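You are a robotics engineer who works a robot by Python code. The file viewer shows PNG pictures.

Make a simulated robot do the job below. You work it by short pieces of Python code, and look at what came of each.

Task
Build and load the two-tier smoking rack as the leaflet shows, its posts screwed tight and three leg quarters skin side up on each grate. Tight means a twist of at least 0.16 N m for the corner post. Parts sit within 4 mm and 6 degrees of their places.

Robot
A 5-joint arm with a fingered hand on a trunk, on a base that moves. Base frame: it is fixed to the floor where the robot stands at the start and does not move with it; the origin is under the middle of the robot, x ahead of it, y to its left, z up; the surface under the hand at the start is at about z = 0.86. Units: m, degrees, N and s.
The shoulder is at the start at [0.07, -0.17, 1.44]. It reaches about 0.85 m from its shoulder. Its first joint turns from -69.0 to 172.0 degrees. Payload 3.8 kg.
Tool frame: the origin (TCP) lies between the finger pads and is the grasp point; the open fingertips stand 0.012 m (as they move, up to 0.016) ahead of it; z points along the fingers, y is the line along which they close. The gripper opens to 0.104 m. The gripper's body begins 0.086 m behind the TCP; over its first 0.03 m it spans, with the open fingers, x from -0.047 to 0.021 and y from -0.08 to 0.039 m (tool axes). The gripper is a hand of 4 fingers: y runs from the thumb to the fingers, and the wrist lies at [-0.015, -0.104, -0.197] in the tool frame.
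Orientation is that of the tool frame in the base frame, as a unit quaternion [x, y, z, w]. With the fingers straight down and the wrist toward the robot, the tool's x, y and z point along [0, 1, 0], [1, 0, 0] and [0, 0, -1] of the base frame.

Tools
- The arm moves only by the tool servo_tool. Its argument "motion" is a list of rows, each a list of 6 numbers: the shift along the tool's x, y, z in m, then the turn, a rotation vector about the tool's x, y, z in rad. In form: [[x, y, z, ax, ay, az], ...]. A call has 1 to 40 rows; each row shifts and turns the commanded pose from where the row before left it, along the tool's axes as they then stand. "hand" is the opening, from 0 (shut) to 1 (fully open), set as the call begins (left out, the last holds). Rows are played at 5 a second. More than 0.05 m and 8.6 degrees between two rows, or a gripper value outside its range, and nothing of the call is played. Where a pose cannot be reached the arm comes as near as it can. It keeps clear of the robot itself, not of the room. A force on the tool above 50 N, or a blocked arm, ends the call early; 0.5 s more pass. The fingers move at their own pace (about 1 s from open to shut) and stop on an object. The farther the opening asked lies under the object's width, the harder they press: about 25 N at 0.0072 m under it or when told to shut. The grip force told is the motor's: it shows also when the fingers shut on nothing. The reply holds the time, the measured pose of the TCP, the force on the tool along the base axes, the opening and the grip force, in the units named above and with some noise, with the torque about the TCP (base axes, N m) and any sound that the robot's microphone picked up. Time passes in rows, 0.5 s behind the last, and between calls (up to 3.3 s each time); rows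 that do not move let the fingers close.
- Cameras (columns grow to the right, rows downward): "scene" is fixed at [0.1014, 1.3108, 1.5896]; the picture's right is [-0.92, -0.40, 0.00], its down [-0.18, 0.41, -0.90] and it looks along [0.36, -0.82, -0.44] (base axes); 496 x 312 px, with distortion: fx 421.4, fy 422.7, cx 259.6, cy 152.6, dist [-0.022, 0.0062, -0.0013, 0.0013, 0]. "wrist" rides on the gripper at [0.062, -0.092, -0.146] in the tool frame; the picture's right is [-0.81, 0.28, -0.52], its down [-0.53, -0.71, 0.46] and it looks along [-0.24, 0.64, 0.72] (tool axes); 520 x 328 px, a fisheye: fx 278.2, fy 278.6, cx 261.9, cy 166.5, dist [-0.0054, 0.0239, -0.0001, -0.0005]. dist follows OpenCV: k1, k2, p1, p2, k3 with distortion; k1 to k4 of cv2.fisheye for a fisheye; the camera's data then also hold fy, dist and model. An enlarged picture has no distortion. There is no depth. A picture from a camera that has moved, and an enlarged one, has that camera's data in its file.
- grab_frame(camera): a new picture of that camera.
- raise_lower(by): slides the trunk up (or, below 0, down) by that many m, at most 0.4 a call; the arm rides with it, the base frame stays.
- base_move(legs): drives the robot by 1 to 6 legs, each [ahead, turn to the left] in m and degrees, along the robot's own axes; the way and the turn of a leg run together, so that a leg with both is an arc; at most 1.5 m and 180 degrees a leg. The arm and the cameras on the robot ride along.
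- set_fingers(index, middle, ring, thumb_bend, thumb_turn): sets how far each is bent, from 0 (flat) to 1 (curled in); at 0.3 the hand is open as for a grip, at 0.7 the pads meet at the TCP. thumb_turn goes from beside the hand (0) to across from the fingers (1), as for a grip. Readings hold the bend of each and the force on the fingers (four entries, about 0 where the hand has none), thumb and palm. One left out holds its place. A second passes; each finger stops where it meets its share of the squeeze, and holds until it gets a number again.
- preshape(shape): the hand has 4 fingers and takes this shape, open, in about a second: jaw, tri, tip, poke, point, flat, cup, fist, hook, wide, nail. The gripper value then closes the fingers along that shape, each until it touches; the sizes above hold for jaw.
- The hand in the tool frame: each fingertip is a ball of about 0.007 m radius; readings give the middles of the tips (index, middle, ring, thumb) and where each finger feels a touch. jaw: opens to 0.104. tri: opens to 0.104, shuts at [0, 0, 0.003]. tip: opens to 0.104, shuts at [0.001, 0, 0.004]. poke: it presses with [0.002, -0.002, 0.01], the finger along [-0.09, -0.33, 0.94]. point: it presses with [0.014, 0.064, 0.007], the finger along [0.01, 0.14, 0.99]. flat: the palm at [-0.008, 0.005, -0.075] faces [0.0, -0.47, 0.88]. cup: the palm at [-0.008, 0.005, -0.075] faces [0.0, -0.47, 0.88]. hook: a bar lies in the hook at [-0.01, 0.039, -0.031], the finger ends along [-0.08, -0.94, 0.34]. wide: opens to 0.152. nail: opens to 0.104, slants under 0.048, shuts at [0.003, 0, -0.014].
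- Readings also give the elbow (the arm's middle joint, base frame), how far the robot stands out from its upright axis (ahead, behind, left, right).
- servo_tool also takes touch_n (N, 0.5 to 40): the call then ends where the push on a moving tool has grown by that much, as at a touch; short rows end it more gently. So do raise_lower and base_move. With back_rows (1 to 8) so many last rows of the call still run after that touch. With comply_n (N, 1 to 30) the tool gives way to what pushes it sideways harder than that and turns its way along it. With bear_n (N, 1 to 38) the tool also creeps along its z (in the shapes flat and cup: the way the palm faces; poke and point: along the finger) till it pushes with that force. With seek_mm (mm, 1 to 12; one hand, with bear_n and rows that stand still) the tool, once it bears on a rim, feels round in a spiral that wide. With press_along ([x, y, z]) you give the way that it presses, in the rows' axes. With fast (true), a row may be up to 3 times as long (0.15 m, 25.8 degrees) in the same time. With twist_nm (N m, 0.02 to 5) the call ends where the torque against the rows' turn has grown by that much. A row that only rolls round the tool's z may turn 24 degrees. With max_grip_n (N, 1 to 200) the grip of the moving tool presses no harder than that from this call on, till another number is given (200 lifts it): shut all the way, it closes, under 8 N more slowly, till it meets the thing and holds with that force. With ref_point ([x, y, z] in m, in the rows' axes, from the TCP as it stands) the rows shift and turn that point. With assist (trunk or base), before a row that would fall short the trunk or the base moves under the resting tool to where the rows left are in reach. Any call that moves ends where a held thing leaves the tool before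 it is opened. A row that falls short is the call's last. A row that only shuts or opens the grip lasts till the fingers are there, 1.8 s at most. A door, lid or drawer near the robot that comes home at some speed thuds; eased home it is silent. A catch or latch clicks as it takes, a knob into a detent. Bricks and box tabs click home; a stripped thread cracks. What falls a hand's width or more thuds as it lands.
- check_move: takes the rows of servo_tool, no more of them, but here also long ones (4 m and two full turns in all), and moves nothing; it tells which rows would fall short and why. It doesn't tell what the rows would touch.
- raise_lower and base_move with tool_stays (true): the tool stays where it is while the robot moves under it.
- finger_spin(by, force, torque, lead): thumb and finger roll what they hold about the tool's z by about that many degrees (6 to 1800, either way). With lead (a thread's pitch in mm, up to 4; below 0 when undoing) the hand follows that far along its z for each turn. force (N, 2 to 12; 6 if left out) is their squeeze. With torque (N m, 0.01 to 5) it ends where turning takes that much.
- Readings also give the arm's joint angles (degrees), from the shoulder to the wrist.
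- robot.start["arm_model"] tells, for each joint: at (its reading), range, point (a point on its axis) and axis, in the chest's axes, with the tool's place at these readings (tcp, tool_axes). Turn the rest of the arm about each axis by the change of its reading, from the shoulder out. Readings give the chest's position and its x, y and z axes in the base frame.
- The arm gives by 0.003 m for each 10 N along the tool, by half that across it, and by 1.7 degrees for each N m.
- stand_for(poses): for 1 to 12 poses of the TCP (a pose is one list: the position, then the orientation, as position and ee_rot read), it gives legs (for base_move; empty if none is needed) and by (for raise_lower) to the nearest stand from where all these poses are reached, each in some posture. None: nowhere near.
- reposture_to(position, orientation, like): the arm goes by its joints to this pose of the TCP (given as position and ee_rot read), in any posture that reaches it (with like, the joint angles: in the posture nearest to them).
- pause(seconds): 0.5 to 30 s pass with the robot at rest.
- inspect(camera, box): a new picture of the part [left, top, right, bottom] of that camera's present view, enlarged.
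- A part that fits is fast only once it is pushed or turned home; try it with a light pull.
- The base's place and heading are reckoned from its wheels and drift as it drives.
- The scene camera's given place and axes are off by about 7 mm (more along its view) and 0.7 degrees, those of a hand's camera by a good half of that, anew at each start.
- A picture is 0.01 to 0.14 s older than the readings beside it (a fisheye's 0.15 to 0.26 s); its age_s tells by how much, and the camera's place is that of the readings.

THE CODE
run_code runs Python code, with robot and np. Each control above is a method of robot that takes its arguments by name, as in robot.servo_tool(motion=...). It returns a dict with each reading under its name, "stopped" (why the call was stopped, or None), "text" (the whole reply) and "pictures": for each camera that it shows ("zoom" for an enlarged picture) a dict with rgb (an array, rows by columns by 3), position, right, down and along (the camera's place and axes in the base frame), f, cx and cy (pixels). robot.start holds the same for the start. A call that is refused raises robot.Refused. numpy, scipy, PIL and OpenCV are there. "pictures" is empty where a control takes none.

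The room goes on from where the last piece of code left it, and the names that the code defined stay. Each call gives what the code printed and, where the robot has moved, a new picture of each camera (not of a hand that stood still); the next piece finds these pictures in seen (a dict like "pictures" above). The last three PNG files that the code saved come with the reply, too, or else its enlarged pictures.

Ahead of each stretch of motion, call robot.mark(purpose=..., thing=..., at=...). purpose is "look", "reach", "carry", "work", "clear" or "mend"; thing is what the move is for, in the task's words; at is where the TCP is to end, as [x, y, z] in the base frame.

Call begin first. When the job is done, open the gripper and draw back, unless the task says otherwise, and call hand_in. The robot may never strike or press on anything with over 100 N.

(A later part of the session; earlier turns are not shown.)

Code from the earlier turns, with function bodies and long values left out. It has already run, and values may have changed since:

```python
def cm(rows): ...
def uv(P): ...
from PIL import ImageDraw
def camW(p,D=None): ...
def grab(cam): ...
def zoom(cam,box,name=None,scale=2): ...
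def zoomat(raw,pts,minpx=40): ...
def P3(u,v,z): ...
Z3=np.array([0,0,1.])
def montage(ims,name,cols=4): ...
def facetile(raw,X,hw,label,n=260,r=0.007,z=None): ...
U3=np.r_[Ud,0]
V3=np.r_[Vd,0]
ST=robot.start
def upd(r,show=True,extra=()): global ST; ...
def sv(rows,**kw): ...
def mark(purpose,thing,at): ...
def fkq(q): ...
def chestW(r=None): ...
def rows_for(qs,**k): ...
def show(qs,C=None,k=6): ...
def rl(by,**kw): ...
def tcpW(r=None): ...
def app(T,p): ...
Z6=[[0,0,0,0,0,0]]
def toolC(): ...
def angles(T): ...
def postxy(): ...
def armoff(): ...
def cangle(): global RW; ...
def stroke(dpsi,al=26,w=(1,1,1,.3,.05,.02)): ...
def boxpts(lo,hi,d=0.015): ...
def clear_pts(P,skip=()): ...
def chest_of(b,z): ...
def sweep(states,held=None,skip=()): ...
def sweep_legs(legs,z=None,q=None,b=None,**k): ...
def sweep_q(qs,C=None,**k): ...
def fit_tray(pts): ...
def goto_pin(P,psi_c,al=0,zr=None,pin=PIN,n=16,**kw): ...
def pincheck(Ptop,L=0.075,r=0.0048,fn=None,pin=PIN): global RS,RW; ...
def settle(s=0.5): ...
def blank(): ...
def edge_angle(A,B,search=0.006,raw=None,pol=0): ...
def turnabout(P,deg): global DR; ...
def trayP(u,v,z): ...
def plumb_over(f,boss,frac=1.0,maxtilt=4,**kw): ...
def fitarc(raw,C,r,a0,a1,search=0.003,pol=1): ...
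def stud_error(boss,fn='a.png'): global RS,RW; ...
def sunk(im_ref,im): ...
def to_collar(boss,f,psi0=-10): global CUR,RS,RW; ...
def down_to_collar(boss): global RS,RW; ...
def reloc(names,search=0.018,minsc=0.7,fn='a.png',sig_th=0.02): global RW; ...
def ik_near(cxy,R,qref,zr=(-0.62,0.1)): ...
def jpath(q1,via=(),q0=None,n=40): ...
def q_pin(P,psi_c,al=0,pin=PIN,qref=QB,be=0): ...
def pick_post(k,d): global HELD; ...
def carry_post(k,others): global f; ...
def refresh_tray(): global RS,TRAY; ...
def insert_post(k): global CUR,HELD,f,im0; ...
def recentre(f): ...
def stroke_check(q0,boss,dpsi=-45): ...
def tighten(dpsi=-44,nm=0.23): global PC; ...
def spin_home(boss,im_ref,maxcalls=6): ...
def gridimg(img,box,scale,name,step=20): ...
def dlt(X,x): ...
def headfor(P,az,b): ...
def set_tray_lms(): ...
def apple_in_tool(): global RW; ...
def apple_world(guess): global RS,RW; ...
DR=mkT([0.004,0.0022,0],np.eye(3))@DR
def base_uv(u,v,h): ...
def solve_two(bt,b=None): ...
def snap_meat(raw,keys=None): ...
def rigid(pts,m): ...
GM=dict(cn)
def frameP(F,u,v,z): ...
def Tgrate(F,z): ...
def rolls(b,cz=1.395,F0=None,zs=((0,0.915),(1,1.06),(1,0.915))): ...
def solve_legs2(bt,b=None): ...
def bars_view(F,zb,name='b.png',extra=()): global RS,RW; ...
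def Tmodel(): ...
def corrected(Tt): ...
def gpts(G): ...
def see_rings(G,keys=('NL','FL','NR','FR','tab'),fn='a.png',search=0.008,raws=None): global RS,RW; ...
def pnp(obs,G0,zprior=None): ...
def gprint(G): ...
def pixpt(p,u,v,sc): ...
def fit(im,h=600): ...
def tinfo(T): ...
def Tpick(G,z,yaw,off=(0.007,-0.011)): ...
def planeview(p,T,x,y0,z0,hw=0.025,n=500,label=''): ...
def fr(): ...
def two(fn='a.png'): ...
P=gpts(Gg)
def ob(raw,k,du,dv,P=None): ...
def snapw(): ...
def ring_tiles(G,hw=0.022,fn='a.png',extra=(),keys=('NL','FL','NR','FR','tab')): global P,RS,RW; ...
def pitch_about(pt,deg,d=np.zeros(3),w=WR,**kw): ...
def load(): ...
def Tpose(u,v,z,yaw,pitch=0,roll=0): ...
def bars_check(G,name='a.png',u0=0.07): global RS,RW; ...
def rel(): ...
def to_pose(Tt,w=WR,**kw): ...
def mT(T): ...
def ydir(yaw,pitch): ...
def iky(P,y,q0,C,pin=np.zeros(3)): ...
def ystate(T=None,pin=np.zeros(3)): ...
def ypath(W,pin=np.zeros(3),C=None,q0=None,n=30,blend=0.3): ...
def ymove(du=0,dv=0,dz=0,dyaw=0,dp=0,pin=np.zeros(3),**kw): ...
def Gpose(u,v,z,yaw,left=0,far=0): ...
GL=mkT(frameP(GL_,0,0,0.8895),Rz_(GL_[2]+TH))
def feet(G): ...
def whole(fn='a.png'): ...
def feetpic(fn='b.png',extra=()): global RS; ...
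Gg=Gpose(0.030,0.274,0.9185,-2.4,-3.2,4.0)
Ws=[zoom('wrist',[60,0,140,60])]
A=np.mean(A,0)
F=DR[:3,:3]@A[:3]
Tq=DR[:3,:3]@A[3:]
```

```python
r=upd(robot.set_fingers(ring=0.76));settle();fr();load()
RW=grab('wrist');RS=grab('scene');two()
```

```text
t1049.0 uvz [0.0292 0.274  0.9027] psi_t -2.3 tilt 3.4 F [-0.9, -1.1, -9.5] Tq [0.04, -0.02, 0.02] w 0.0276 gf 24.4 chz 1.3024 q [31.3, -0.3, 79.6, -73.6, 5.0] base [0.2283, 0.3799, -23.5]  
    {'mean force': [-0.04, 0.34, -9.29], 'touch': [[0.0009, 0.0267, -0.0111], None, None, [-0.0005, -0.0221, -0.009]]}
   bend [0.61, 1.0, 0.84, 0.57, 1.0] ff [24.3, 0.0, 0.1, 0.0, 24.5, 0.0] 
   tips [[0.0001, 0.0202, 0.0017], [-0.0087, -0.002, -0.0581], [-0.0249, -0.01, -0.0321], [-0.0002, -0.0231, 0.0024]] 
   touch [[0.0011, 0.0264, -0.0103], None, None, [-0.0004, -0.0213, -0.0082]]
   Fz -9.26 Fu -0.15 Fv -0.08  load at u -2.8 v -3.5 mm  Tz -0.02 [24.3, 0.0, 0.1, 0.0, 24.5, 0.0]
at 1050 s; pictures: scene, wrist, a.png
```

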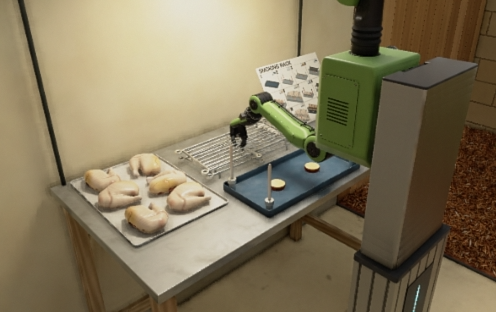

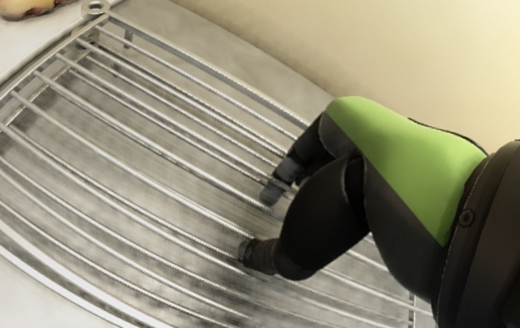

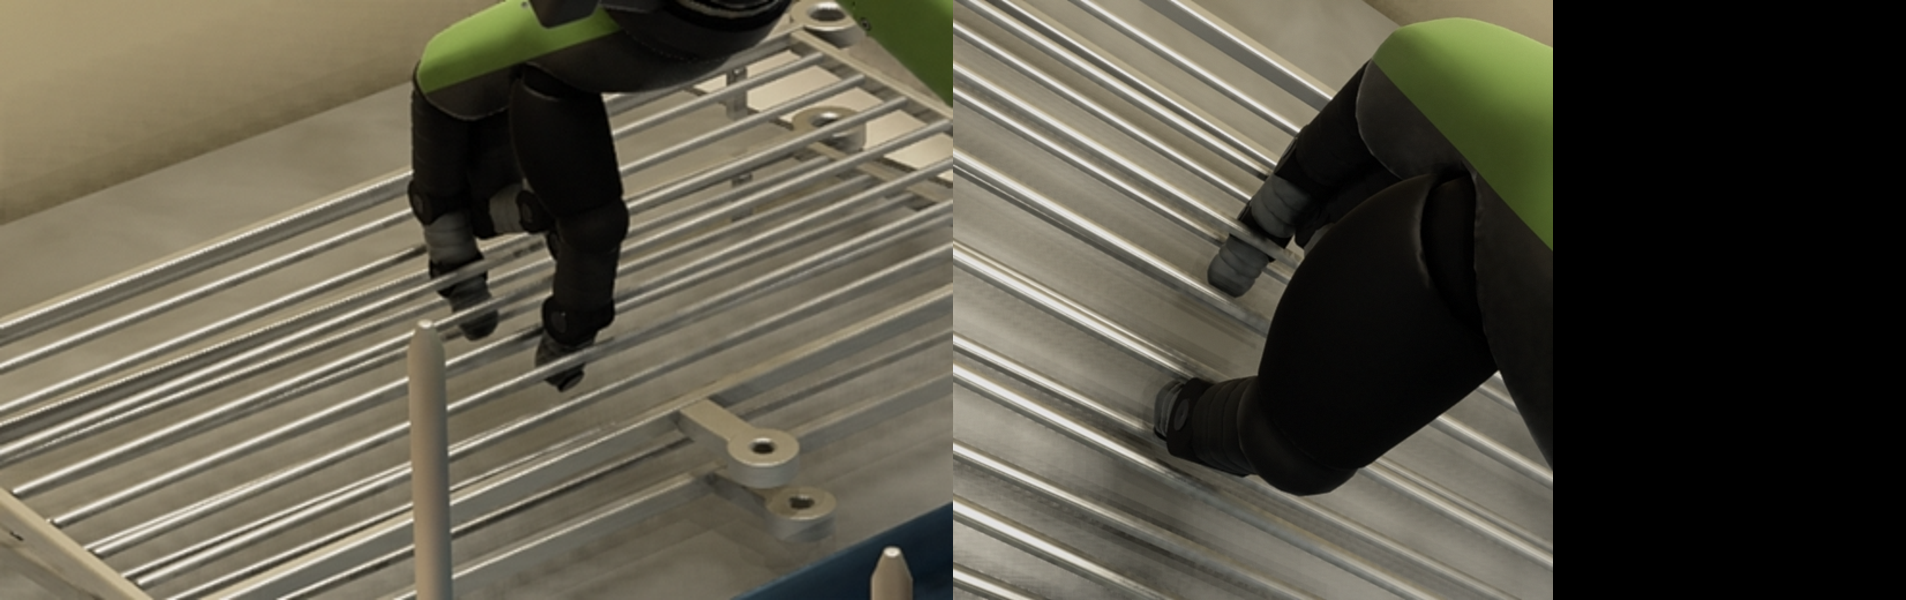

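```python
mark('carry','grate',toolC()[:3,3]+0.03*Z3)
r=ymove(dz=0.008,step=0.002)
r=upd(robot.set_fingers(ring=0.745));fr()
r=ymove(dz=0.022,dp=-2.0,step=0.003,tail=Z6*2);fr();load()
settle(1.0);fr();load();print(tinfo(tcpW()))
RW=grab('wrist');RS=grab('scene');two('b.png');whole()
```

```text
t1051.5 uvz [0.0269 0.2734 0.9116] psi_t -2.3 tilt 3.3 F [-0.7, 0.2, -8.9] Tq [-0.01, -0.04, -0.02] w 0.0276 gf 24.5 chz 1.3024 q [31.7, -0.3, 80.5, -75.0, 5.0] base [0.2283, 0.3799, -23.5]  
    {'touch': [[0.001, 0.0263, -0.0118], None, None, [-0.0009, -0.0228, -0.0081]], "joints allow a turn about the tool's z of": [0.0, 0.0]}
t1052.9 uvz [0.0243 0.2734 0.911 ] psi_t -2.3 tilt 3.1 F [-0.4, 0.5, -8.3] Tq [-0.2, 0.2, -0.05] w 0.0284 gf 26.6 chz 1.3025 q [31.9, -0.1, 80.5, -75.3, 4.9] base [0.2283, 0.3799, -23.5]  
    {'mean force': [0.2, -0.01, -8.6], 'touch': [[0.0022, 0.0249, -0.0103], None, [-0.0278, 0.0027, -0.0138], [0.001, -0.0222, -0.0077]]}
   bend [0.6, 1.0, 0.8, 0.57, 1.0] ff [21.6, 0.1, 9.5, 0.1, 22.7, 0.1] 
   tips [[0.0016, 0.0207, 0.0028], [-0.0087, -0.002, -0.0581], [-0.0238, -0.0094, -0.0208], [0.001, -0.0226, 0.002]] 
   touch [[0.0022, 0.0249, -0.0103], None, [-0.0278, 0.0027, -0.0138], [0.001, -0.0222, -0.0077]]
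t1056.0 uvz [0.0278 0.2737 0.9333] psi_t -2.7 tilt 4.2 F [-0.2, 0.4, -8.6] Tq [-0.09, 0.08, 0.0] w 0.0281 gf 23.8 chz 1.3024 q [34.4, -0.3, 81.3, -80.7, 5.4] base [0.2283, 0.3799, -23.5]  
    {'mean force': [0.38, 0.04, -8.53], 'touch': [[0.0031, 0.0265, -0.01], None, [-0.0257, 0.002, -0.0092], [-0.0005, -0.0225, -0.0081]], "joints allow a turn about the tool's z of": [0.0, 0.0]}
   bend [0.6, 1.0, 0.77, 0.58, 1.0] ff [21.9, 0.0, 4.4, 0.0, 20.3, 0.1] 
   tips [[0.0012, 0.0207, 0.0031], [-0.0087, -0.002, -0.0581], [-0.0261, -0.0071, -0.0145], [-0.0016, -0.0221, 0.0019]] 
   touch [[0.0031, 0.0265, -0.01], None, [-0.0257, 0.002, -0.0092], [-0.0005, -0.0225, -0.0081]]
   Fz -8.53 Fu 0.20 Fv 0.33  load at u 13.5 v 4.0 mm  Tz 0.00 [21.9, 0.0, 4.4, 0.0, 20.3, 0.1]
   bend [0.6, 1.0, 0.77, 0.58, 1.0] ff [21.8, 0.0, 4.3, 0.1, 20.2, 0.0] 
   tips [[0.0012, 0.0207, 0.0031], [-0.0087, -0.002, -0.0581], [-0.0261, -0.0071, -0.0145], [-0.0016, -0.0221, 0.0019]] 
   touch [[0.0027, 0.0257, -0.0101], None, [-0.0259, 0.0023, -0.0089], [-0.0012, -0.0224, -0.0073]]
   Fz -8.71 Fu -0.35 Fv 0.17  load at u 10.3 v 0.3 mm  Tz 0.00 [21.8, 0.0, 4.3, 0.1, 20.2, 0.0]
uvz [0.0277 0.2739 0.9335] psi_t -2.66 leftup 3.56 farup -2.13
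at 1057 s; pictures: scene, wrist, b.png, a.png
```

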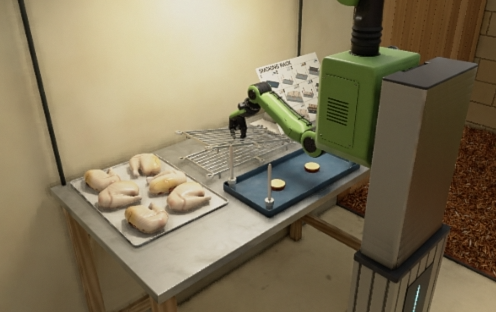

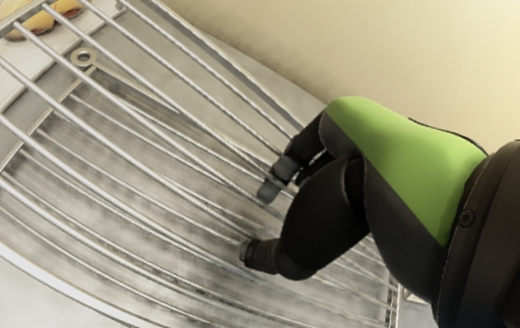

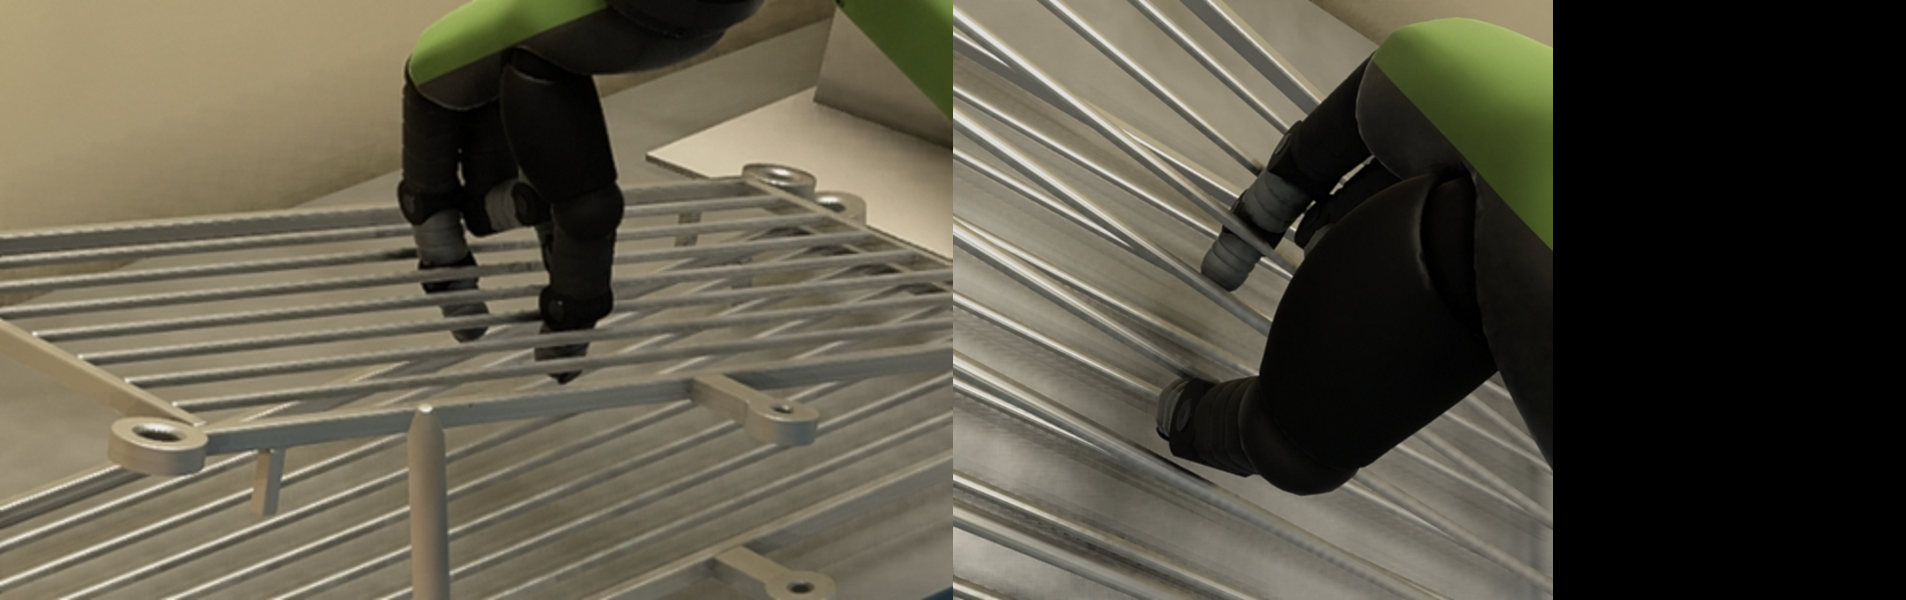

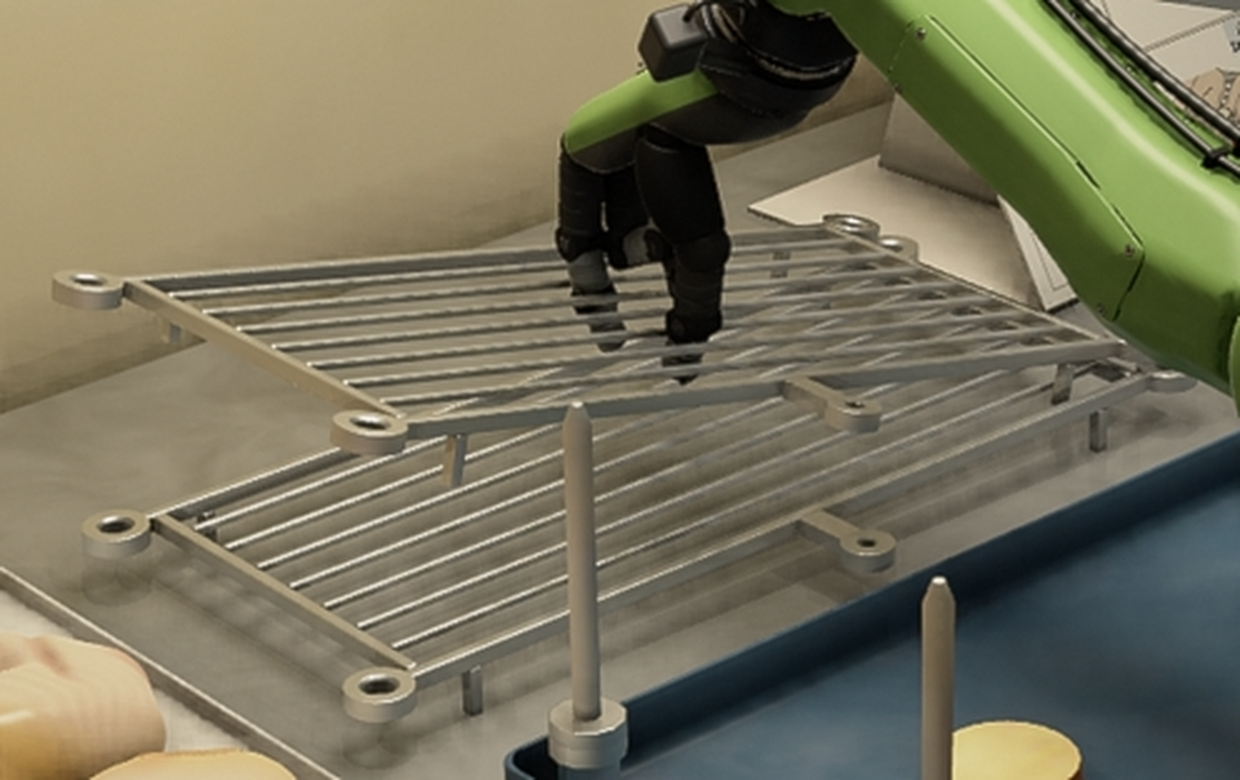

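```python
r=upd(robot.set_fingers(ring=0.795));fr()
settle(1.5);fr();load();print(tinfo(tcpW()))
RW=grab('wrist');RS=grab('scene');two('b.png');whole()
```

```text
t1058.3 uvz [0.0293 0.2728 0.9327] psi_t -2.7 tilt 4.2 F [-0.1, 0.0, -9.4] Tq [0.01, 0.0, 0.01] w 0.0301 gf 15.4 chz 1.3024 q [34.4, -0.4, 81.2, -80.6, 5.5] base [0.2283, 0.3799, -23.5]  
    {'mean force': [0.07, 0.2, -8.9], 'touch': [[0.0033, 0.0301, -0.0101], None, [-0.0209, -0.012, -0.0087], [0.0005, -0.0168, -0.0085]]}
   bend [0.54, 1.0, 0.78, 0.6, 1.0] ff [14.0, 0.0, 0.5, 0.0, 16.3, 0.1] 
   tips [[0.0015, 0.0284, 0.0036], [-0.0087, -0.002, -0.0581], [-0.0254, -0.0093, -0.015], [0.0014, -0.0172, 0.0022]] 
   touch [[0.0033, 0.0301, -0.0101], None, [-0.0209, -0.012, -0.0087], [0.0005, -0.0168, -0.0085]]
   bend [0.54, 1.0, 0.79, 0.6, 1.0] ff [12.2, 0.0, 0.1, 0.0, 16.3, 0.1] 
   tips [[0.0015, 0.0284, 0.0036], [-0.0087, -0.002, -0.0581], [-0.0253, -0.0099, -0.0175], [0.0014, -0.0172, 0.0022]] 
   touch [[0.0029, 0.0308, -0.0102], None, None, [0.0012, -0.0169, -0.0093]]
   Fz -9.24 Fu -0.09 Fv 0.13  load at u 2.9 v 1.0 mm  Tz 0.02 [12.2, 0.0, 0.1, 0.0, 16.3, 0.1]
uvz [0.0295 0.2728 0.9327] psi_t -2.66 leftup 3.56 farup -2.13
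at 1060 s; pictures: scene, wrist, b.png, a.png
```

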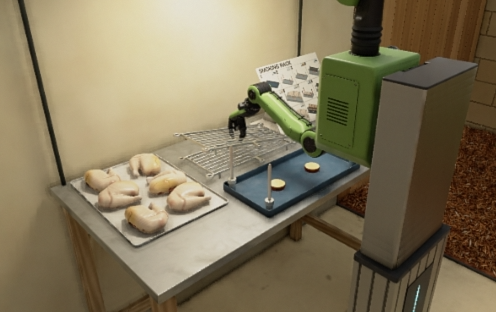

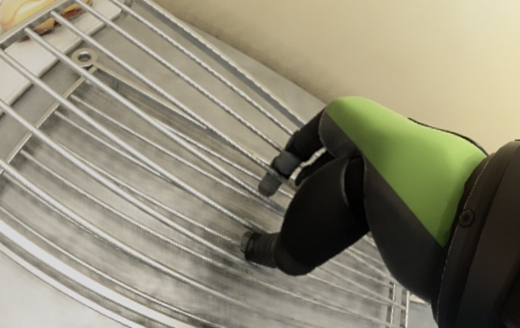

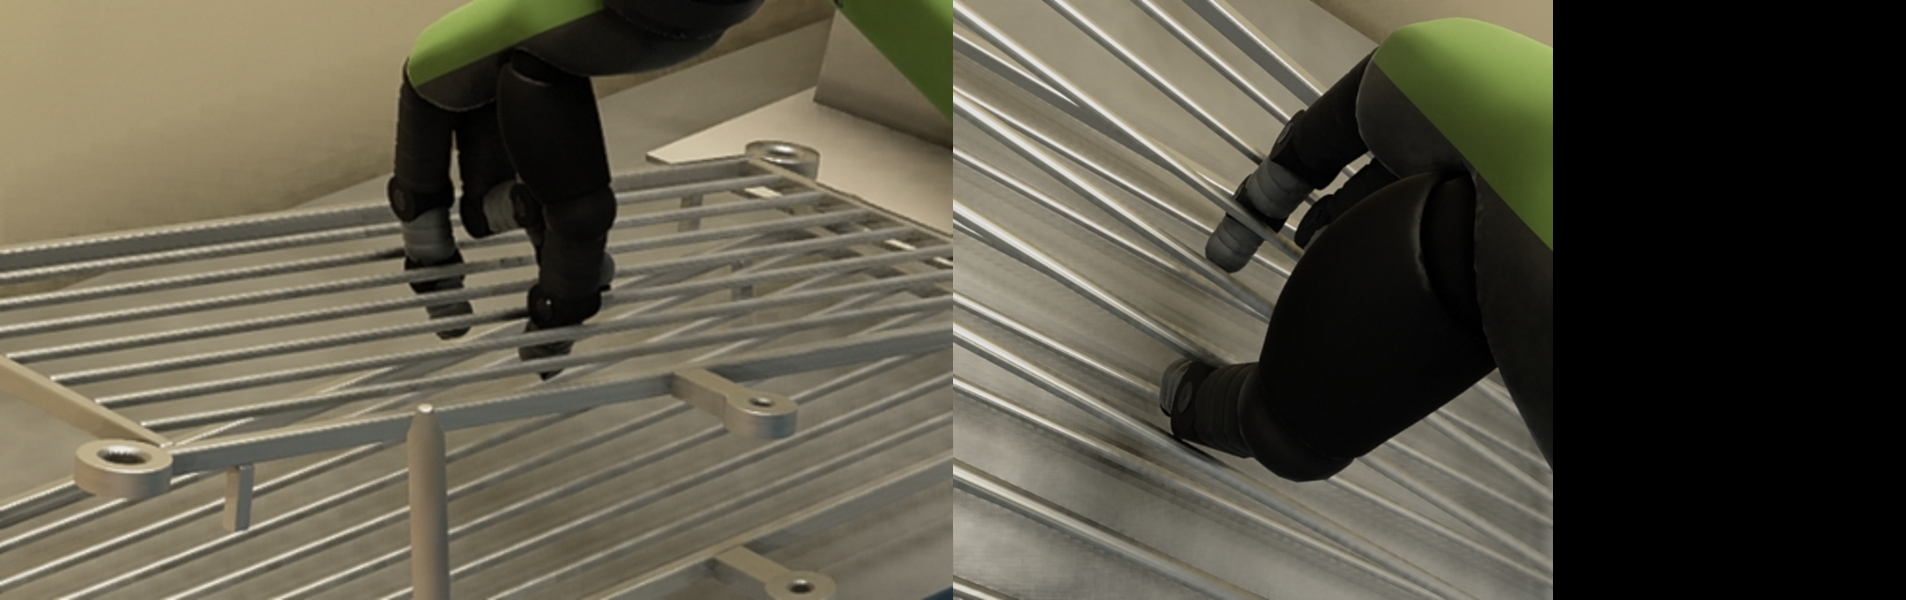

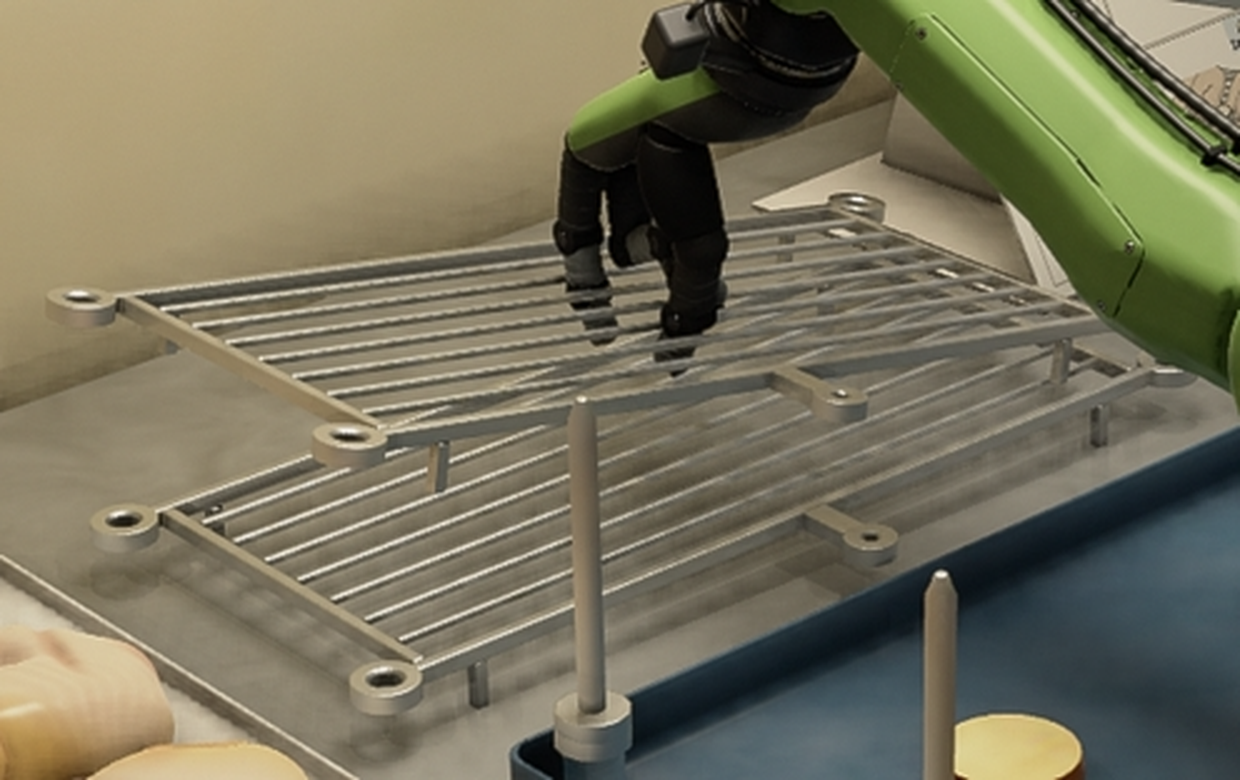

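```python
Gg=Gpose(0.032,0.279,0.949,-2.7,10.0,-0.5)
ring_tiles(Gg,hw=0.03,fn='a.png');PU=dict(P);RSu=RS;RWu=RW
ims=[]
for k,(u,v) in dict(NR=(-0.18,-0.088),FR=(-0.18,0.088)).items():
    im,_=facetile(RS,app(GL,[v,u,0.008]),0.05,k,n=500,r=0);ims.append(im)
montage(ims,'b.png')
```

```text
at 1060 s; pictures: a.png, b.png
```

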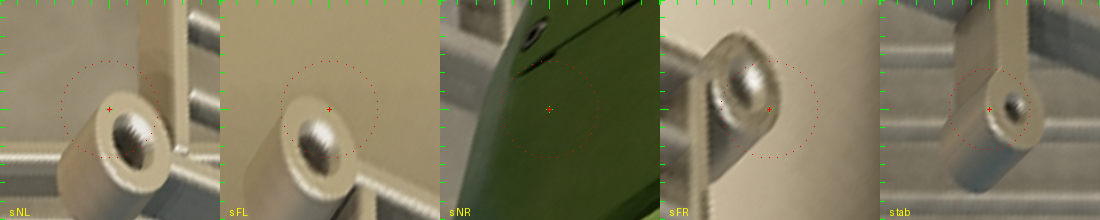

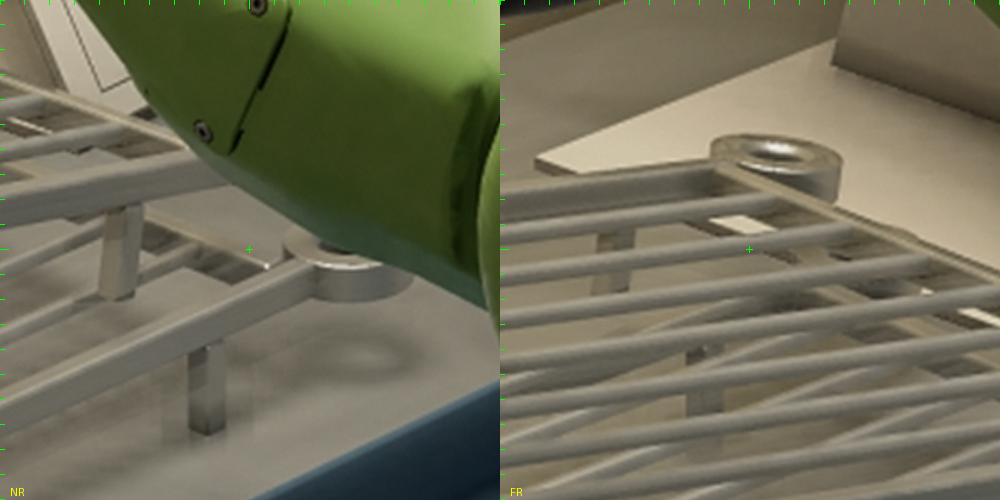

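```python
obs=[ob(RSu,k,*d,P=PU) for k,d in dict(NL=(-6.1,-8.9),FL=(2.9,-10.2),FR=(7,8),tab=(-7.2,1.2)).items()]
T=tcpW();zc=np.mean([app(T,t)[2] for t in (ST['touch'][0],ST['touch'][3])])+0.006
G4=pnp(obs,Gg,zprior=([0,0,0],zc,0.001))
print(feet(G4));print('touch in grate',[np.round(1e3*app(np.linalg.inv(G4),app(T,t)),1) for t in ST['touch'] if t])
print({k:np.round(np.r_[uv(v[:2]),v[2]],4) for k,v in gpts(G4).items()});blank()
```

```text
centre [0.028  0.2836 0.9463] yaw 0.29 left up 10.22 far up -0.70
   rms mm 0.21 sd mm [1.1 2.  1. ]
{'NL': array([-75.1, 171.7,  61.2]), 'NR': array([ -72.1, -155. ,    2.3]), 'FR': array([ 103.9, -153. ,    0.2])}
touch in grate [array([20.5,  1.4, -4.5]), array([-27.2,   2.3,  -4.4])]
{'NL': array([0.2342, 0.195 , 0.9846]), 'FL': array([0.2351, 0.371 , 0.9825]), 'FR': array([-0.1782,  0.3722,  0.9079]), 'NR': array([-0.1791,  0.1962,  0.9101]), 'tab': array([0.0274, 0.1586, 0.9478])}
at 1060 s; pictures: z.png
```

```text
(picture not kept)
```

```python
r=upd(robot.set_fingers(ring=0.81));fr()
Ws=[]
for i in range(3):
    settle(0.7);Ws.append(grab('wrist'))
fr();load();print(tinfo(tcpW()))
RW=grab('wrist');RS=grab('scene');montage([fit(w['rgb'],328) for w in Ws],'b.png');whole()
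```

```text
t1061.2 uvz [0.0273 0.2744 0.9338] psi_t -2.7 tilt 4.2 F [-0.7, 0.9, -8.8] Tq [0.0, 0.03, -0.02] w 0.0301 gf 13.9 chz 1.3025 q [34.5, -0.3, 81.2, -80.6, 5.5] base [0.2283, 0.3799, -23.5]  
    {'mean force': [-0.23, -0.07, -9.25], 'touch': [[0.0024, 0.0307, -0.0103], None, None, [0.0002, -0.0173, -0.0094]]}
   bend [0.54, 1.0, 0.81, 0.6, 1.0] ff [12.3, 0.0, 0.0, 0.1, 15.9, 0.1] 
   tips [[0.0028, 0.0279, 0.0046], [-0.0087, -0.002, -0.0581], [-0.0243, -0.0133, -0.022], [0.0, -0.0168, 0.0017]] 
   touch [[0.0024, 0.0307, -0.0103], None, None, [0.0002, -0.0173, -0.0094]]
   bend [0.54, 1.0, 0.81, 0.6, 1.0] ff [12.3, 0.1, 0.0, 0.0, 16.0, 0.0] 
   tips [[0.0028, 0.0279, 0.0046], [-0.0087, -0.002, -0.0581], [-0.0243, -0.0133, -0.022], [0.0, -0.0168, 0.0017]] 
   touch [[0.0026, 0.031, -0.0098], None, None, [-0.0001, -0.0177, -0.0087]]
   Fz -9.19 Fu 0.08 Fv 0.41  load at u -2.4 v -0.1 mm  Tz -0.01 [12.3, 0.1, 0.0, 0.0, 16.0, 0.0]
uvz [0.0274 0.2745 0.9338] psi_t -2.66 leftup 3.56 farup -2.13
at 1063 s; pictures: scene, wrist, b.png, a.png
```

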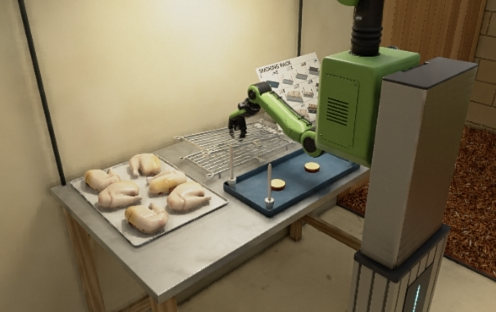

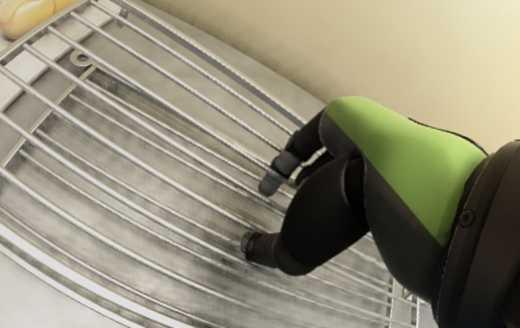

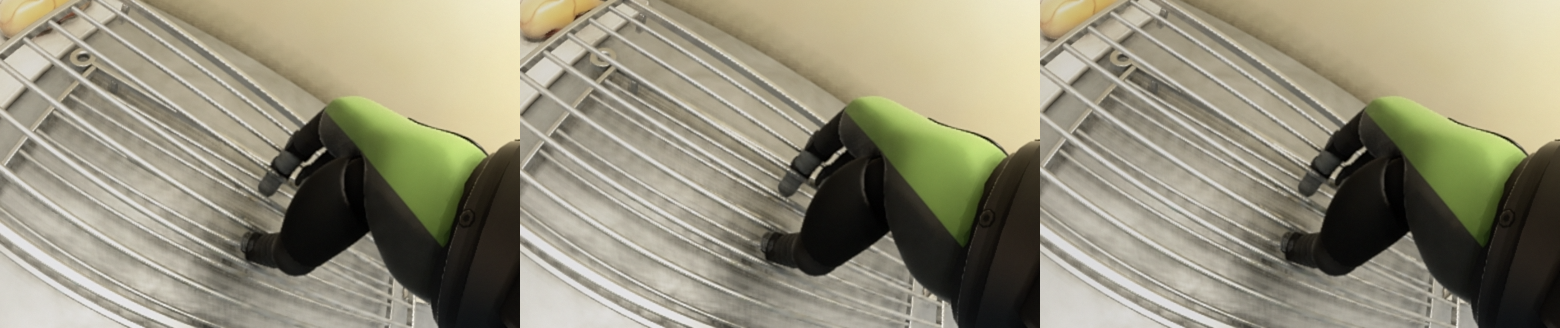

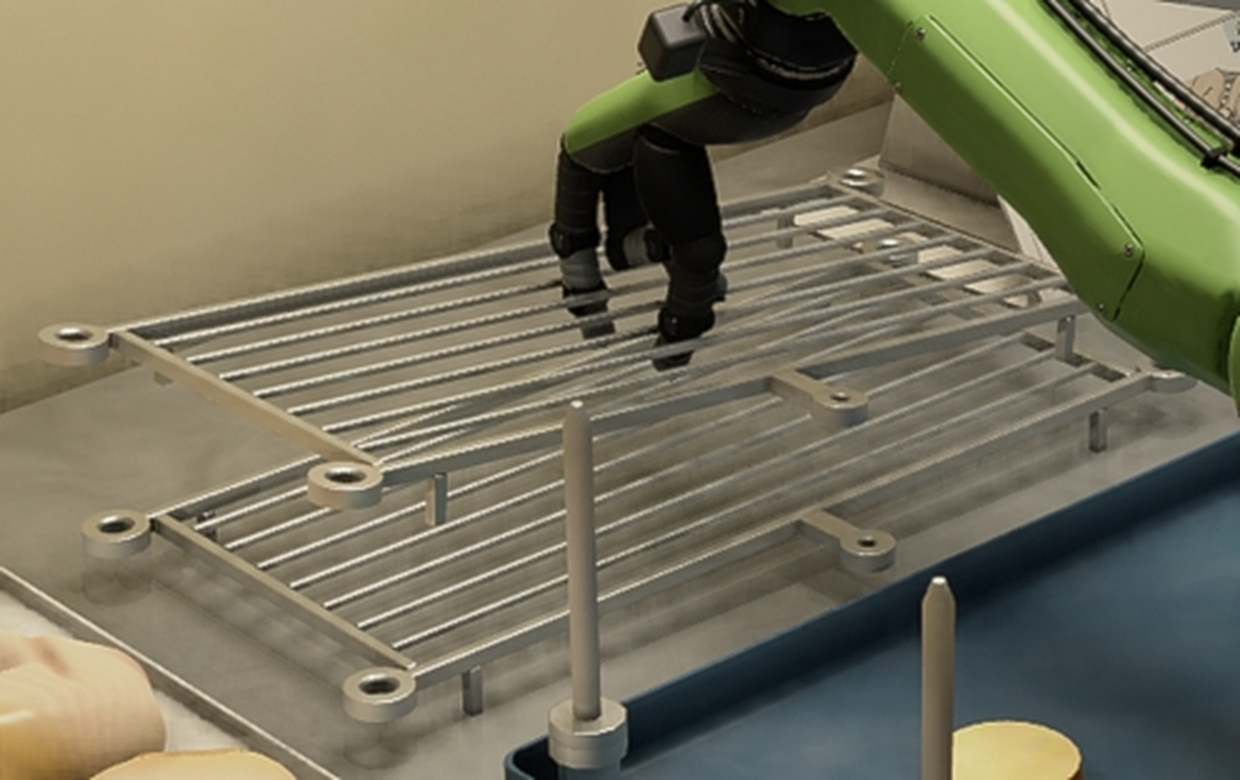

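```python
Ws=[]
for i in range(3):
    settle(1.5);Ws.append(zoomat(grab('scene'),np.array([P3(0.28,0.19,0.98),P3(0.2,0.19,0.91)]),minpx=60))
fr();load()
montage([fit(w['rgb'],328) for w in Ws],'b.png')
Gg=Gpose(0.0295,0.2805,0.9485,0.3,1.0,-0.7)
ring_tiles(Gg,hw=0.03,fn='a.png');PU=dict(P);RSu=RS;RWu=RW
```

```text
bend [0.54, 1.0, 0.81, 0.6, 1.0] ff [12.4, 0.1, 0.1, 0.0, 15.9, 0.0] 
   tips [[0.0028, 0.0279, 0.0046], [-0.0087, -0.002, -0.0581], [-0.0243, -0.0133, -0.022], [0.0, -0.0168, 0.0017]] 
   touch [[0.003, 0.0308, -0.01], None, None, [0.0007, -0.017, -0.0089]]
   Fz -9.15 Fu 0.23 Fv -0.09  load at u 2.9 v 1.1 mm  Tz 0.01 [12.4, 0.1, 0.1, 0.0, 15.9, 0.0]
at 1068 s; pictures: scene, wrist, b.png, a.png
```

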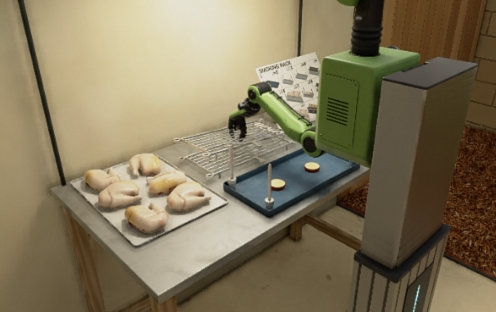

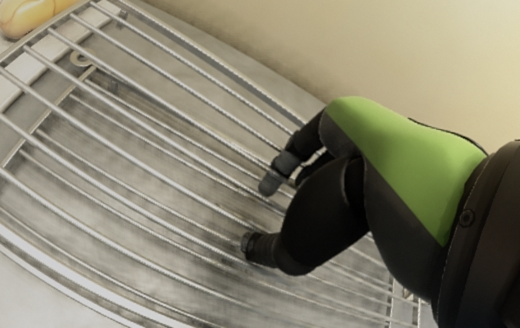

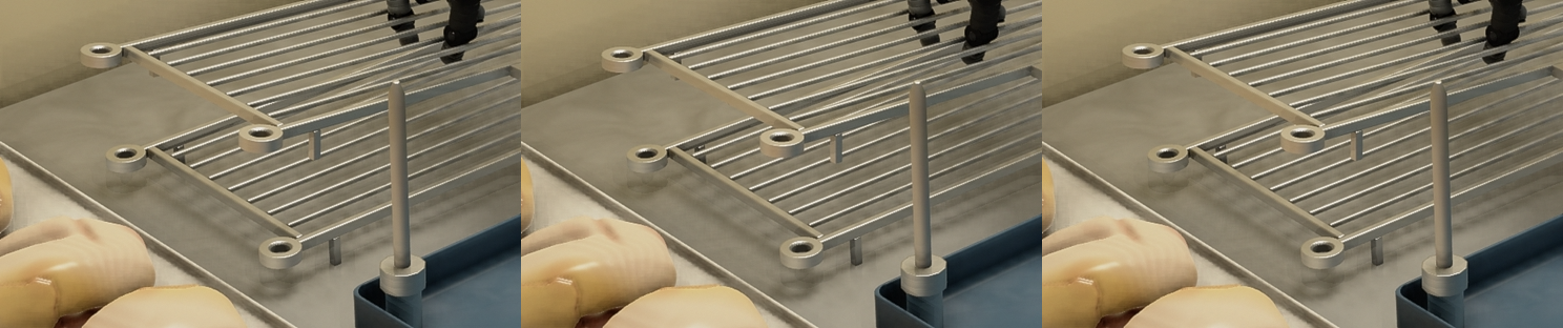

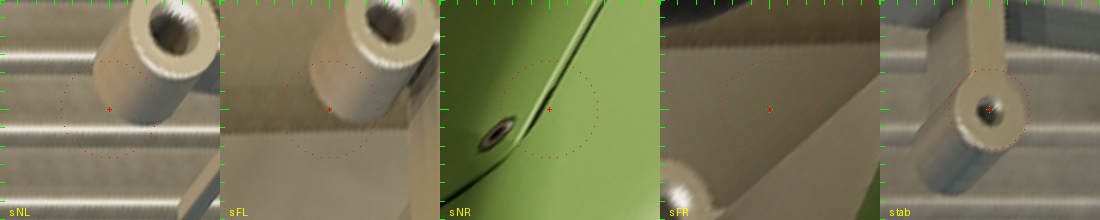

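```python
r=upd(robot.set_fingers(ring=0.827));fr()
mark('carry','grate',P3(0.003,0,1.07))
r=rl(0.165);fr()
settle(1.0);load();print(tinfo(tcpW()))
T=tcpW();zc=np.mean([app(T,t)[2] for t in (ST['touch'][0],ST['touch'][3])])+0.005;c=uv(T[:2,3])
Gg=Gpose(c[0]+0.002,c[1]+0.0065,zc,0.3,1.0,-0.7)
ring_tiles(Gg,hw=0.03,fn='a.png');PU=dict(P);RSu=RS;RWu=RW;whole('b.png')
```

```text
t1068.7 uvz [0.0274 0.2745 0.9338] psi_t -2.7 tilt 4.2 F [0.0, 0.4, -9.2] Tq [0.03, 0.02, -0.02] w 0.0301 gf 13.9 chz 1.3024 q [34.5, -0.3, 81.2, -80.6, 5.5] base [0.2283, 0.3799, -23.5]  
    {'mean force': [-0.03, 0.07, -8.82], 'touch': [[0.003, 0.0308, -0.0105], None, None, [0.0007, -0.0173, -0.009]]}
   bend [0.54, 1.0, 0.82, 0.6, 1.0] ff [12.4, 0.1, 0.0, 0.0, 15.9, 0.0] 
   tips [[0.0028, 0.0279, 0.0046], [-0.0087, -0.002, -0.0581], [-0.0233, -0.0141, -0.0237], [0.0, -0.0168, 0.0017]] 
   touch [[0.003, 0.0308, -0.0105], None, None, [0.0007, -0.0173, -0.009]]
t1071.3 uvz [0.026  0.2754 1.0984] psi_t -2.7 tilt 4.1 F [-0.7, 0.8, -9.0] Tq [0.01, 0.03, -0.01] w 0.0301 gf 14.0 chz 1.465 q [34.5, -0.3, 81.2, -80.7, 5.5] base [0.2283, 0.3799, -23.5]  
    {'touch': [[0.0025, 0.0308, -0.0098], None, None, [0.001, -0.0176, -0.0086]]}
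   bend [0.54, 1.0, 0.82, 0.6, 1.0] ff [12.3, 0.1, 0.0, 0.0, 16.0, 0.1] 
   tips [[0.0028, 0.0279, 0.0046], [-0.0087, -0.002, -0.0581], [-0.0233, -0.0141, -0.0237], [0.0, -0.0168, 0.0017]] 
   touch [[0.0025, 0.0308, -0.0098], None, None, [0.001, -0.0176, -0.0086]]
   Fz -9.21 Fu -0.11 Fv 0.06  load at u 2.9 v 1.0 mm  Tz -0.01 [12.2, 0.0, 0.0, 0.0, 16.1, 0.0]
uvz [0.0267 0.2735 1.0988] psi_t -2.67 leftup 3.21 farup -2.21
at 1072 s; pictures: scene, wrist, a.png, b.png
```

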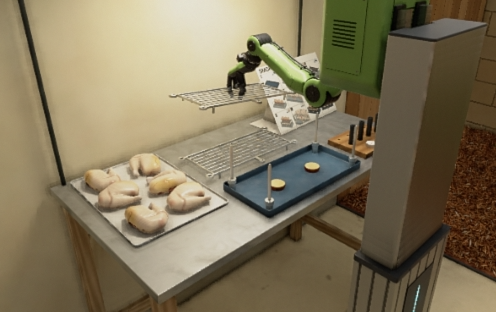

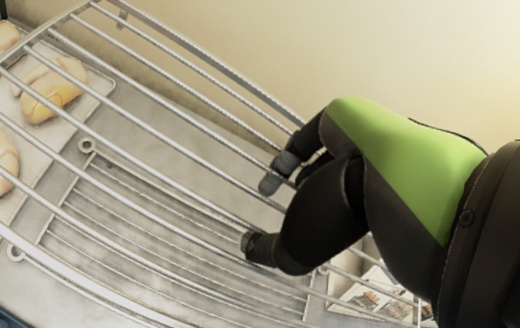

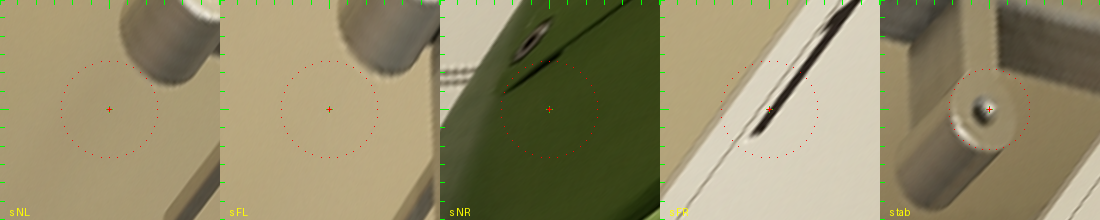

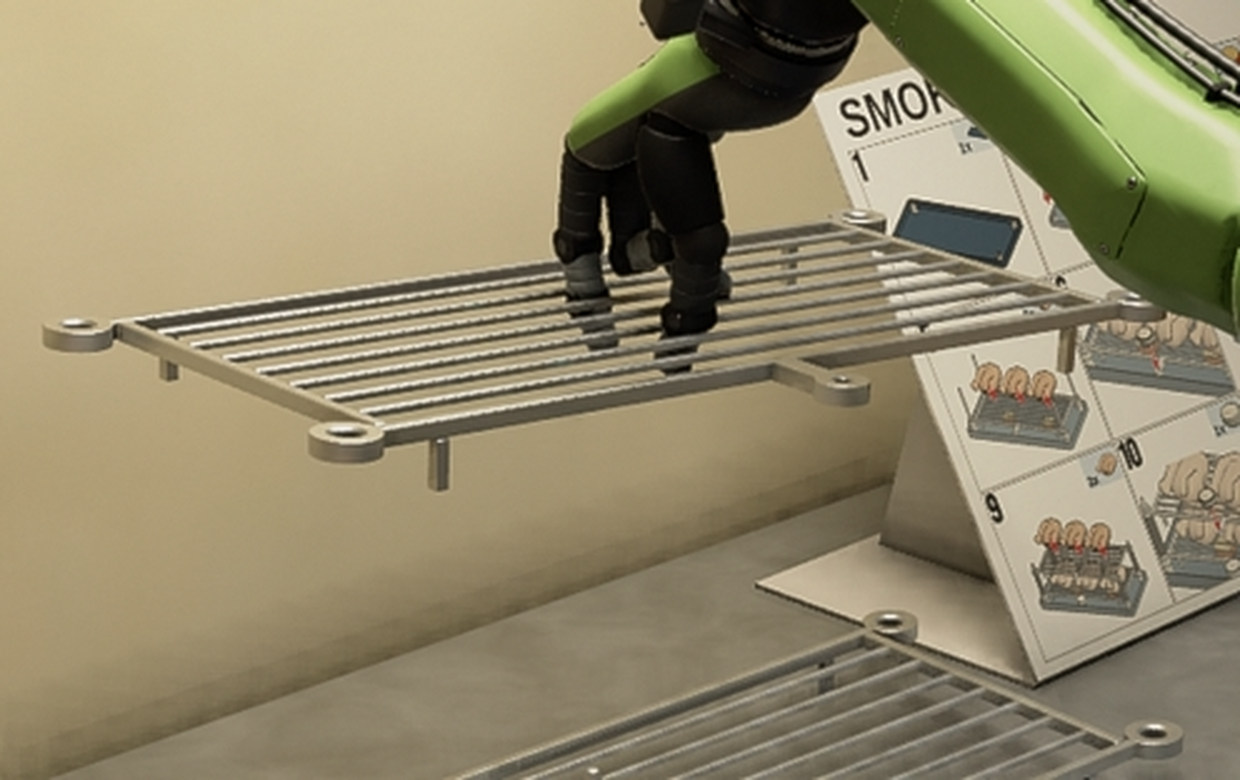

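```python
r=upd(robot.set_fingers(ring=0.845));fr()
s0=ystate();off=ystate(tcpW())-s0;print(off)
tg=np.array([0.0026-0.002,-0.0065,1.066,-2.65,-1.4])-off*[1,1,1,0,0]
qs=ypath([tg],n=30);show(qs,k=4);print(tinfo(chestW()@fkq(qs[-1])))
rows=rows_for(qs,step=0.016,ang=3,dq=6);print(len(rows));cm(rows)
```

```text
t1073.2 uvz [0.0271 0.2739 1.0988] psi_t -2.4 tilt 4.0 F [-1.3, -0.3, -10.0] Tq [0.04, 0.03, -0.02] w 0.0301 gf 14.3 chz 1.4651 q [34.7, -0.3, 81.0, -80.8, 5.1] base [0.2283, 0.3799, -23.5]  
    {'mean force': [-0.14, -0.25, -9.44], 'touch': [[0.0034, 0.0315, -0.01], None, None, [0.0013, -0.0167, -0.0085]]}
   bend [0.54, 1.0, 0.84, 0.6, 1.0] ff [12.4, 0.0, 0.0, 0.1, 16.0, 0.0] 
   tips [[0.0028, 0.0279, 0.0046], [-0.0087, -0.002, -0.0581], [-0.024, -0.0152, -0.0287], [0.0, -0.0168, 0.0017]] 
   touch [[0.0034, 0.0315, -0.01], None, None, [0.0013, -0.0167, -0.0085]]
[-0.0014 -0.0024  0.0007 -0.0777 -0.0609]
  uvz [0.0285 0.2763 1.0981] psi_t -2 tilt 4 [ 35.  -0.  81. -81.   5.]
  uvz [0.0203 0.1893 1.0879] psi_t -2 tilt 3 [ 20.   0. 103. -88.   5.]
  uvz [0.0112 0.0926 1.0766] psi_t -3 tilt 2 [  5.   1. 123. -92.   5.]
  uvz [ 0.002  -0.0041  1.0653] psi_t -3 tilt 2 [-13.   3. 138. -89.   6.]
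uvz [ 0.002  -0.0041  1.0653] psi_t -2.65 leftup 0.71 farup -1.40
20
at 1073 s; pictures: scene, wrist
```

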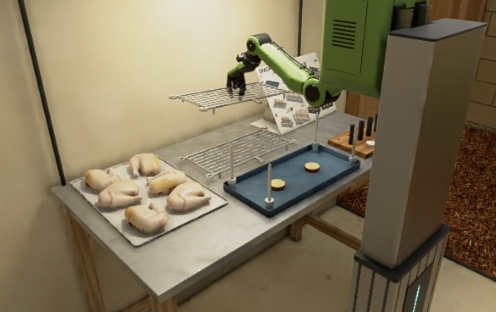

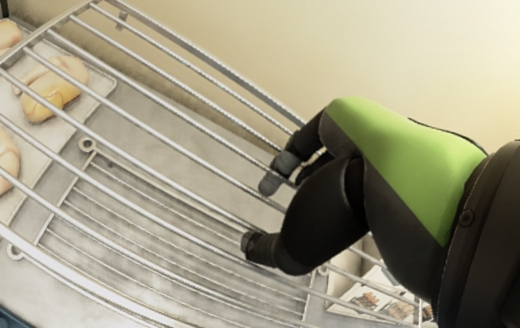

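```python
print(cm(rows))
r=sv(rows+Z6);fr()
settle(1.5);load();print(tinfo(tcpW()))
def Gfromhand(yaw_rel=3.0,left=0,far_rel=1.4):
    T=tcpW();t=[app(T,x) for x in (ST['touch'][0],ST['touch'][3])];m=np.mean(t,0);c=uv(m[:2]);s=ystate(T)
    return Gpose(c[0],c[1],m[2]+0.005,s[3]+yaw_rel,left,s[4]+far_rel)
POSTS={k:trayP(u,v,1.0295) for k,(u,v) in GM.items() if k!='tab'}
def ring_faces(G,hw=0.03,n=360,fn='a.png',keys=('NL','FL','NR','FR','tab'),posts=True,down=0.0):
    global RS,P,FF
    RS=grab('scene');P=gpts(G);ims=[];FF={}
    for k in keys:
        X=P[k]-down*Z3;im,f=facetile(RS,X,hw,k,n=n,r=0);d=ImageDraw.Draw(im);FF[k]=f
        T=camW(RS);o=T[:3,3];dd=(X-o)/np.linalg.norm(X-o);ex=np.cross(dd,Z3);ex/=np.linalg.norm(ex);ey=np.cross(dd,ex);s=n/(2*hw);c=(n-1)/2;L=np.linalg.norm(X-o)
        def px(Q): q=(Q-o)*L/((Q-o)@dd);return (c+q@ex*s,c+q@ey*s)
        r_=0.011 if k=='tab' else 0.0132
        for t in np.linspace(0,2*np.pi,40,endpoint=False): d.point(px(P[k]+r_*(np.cos(t)*G[:3,0]+np.sin(t)*G[:3,1])),fill=(255,0,0))
        x,y=px(P[k]);d.line([x-3,y,x+3,y],fill=(255,0,0));d.line([x,y-3,x,y+3],fill=(255,0,0))
        if posts and k in POSTS: x,y=px(POSTS[k]);d.line([x-4,y,x+4,y],fill=(0,255,255));d.line([x,y-4,x,y+4],fill=(0,255,255))
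        ims.append(im)
    montage(ims,fn,5)
Gg=Gfromhand();gprint(Gg);ring_faces(Gg,hw=0.04,down=0.02);RW=grab('wrist');whole('b.png')
```

```text
every row is in reach
fingertips at the last pose, as now bent (base frame): [[0.53, 0.068, 1.06], [0.498, 0.07, 1.124], [0.479, 0.063, 1.094], [0.488, 0.086, 1.063]]
t1078.7 uvz [ 0.0013 -0.0075  1.0637] psi_t -2.9 tilt 1.8 F [-0.8, -0.4, -9.3] Tq [0.01, 0.05, 0.01] w 0.0301 gf 14.4 chz 1.4649 q [-13.2, 2.8, 137.8, -89.1, 6.2] base [0.2283, 0.3799, -23.5]  
    {'touch': [[0.0032, 0.0312, -0.0091], None, None, [0.0007, -0.0158, -0.0086]], "joints allow a turn about the tool's z of": [0.0, 0.0]}
   bend [0.54, 1.0, 0.84, 0.6, 1.0] ff [12.3, 0.0, 0.0, 0.1, 15.8, 0.0] 
   tips [[0.0028, 0.0279, 0.0046], [-0.0087, -0.002, -0.0581], [-0.024, -0.0152, -0.0287], [0.0009, -0.0169, 0.0021]] 
   touch [[0.0032, 0.0312, -0.0091], None, None, [0.0007, -0.0158, -0.0086]]
   Fz -9.24 Fu -0.24 Fv 0.11  load at u 1.8 v 3.9 mm  Tz 0.00 [12.4, 0.0, 0.0, 0.1, 15.7, 0.1]
uvz [ 0.0014 -0.0074  1.0638] psi_t -2.87 leftup 0.94 farup -1.57
   centre [ 0.003  -0.0001  1.0778] yaw 0.13 left up 0.00 far up -0.17
at 1080 s; pictures: scene, wrist, a.png, b.png
```

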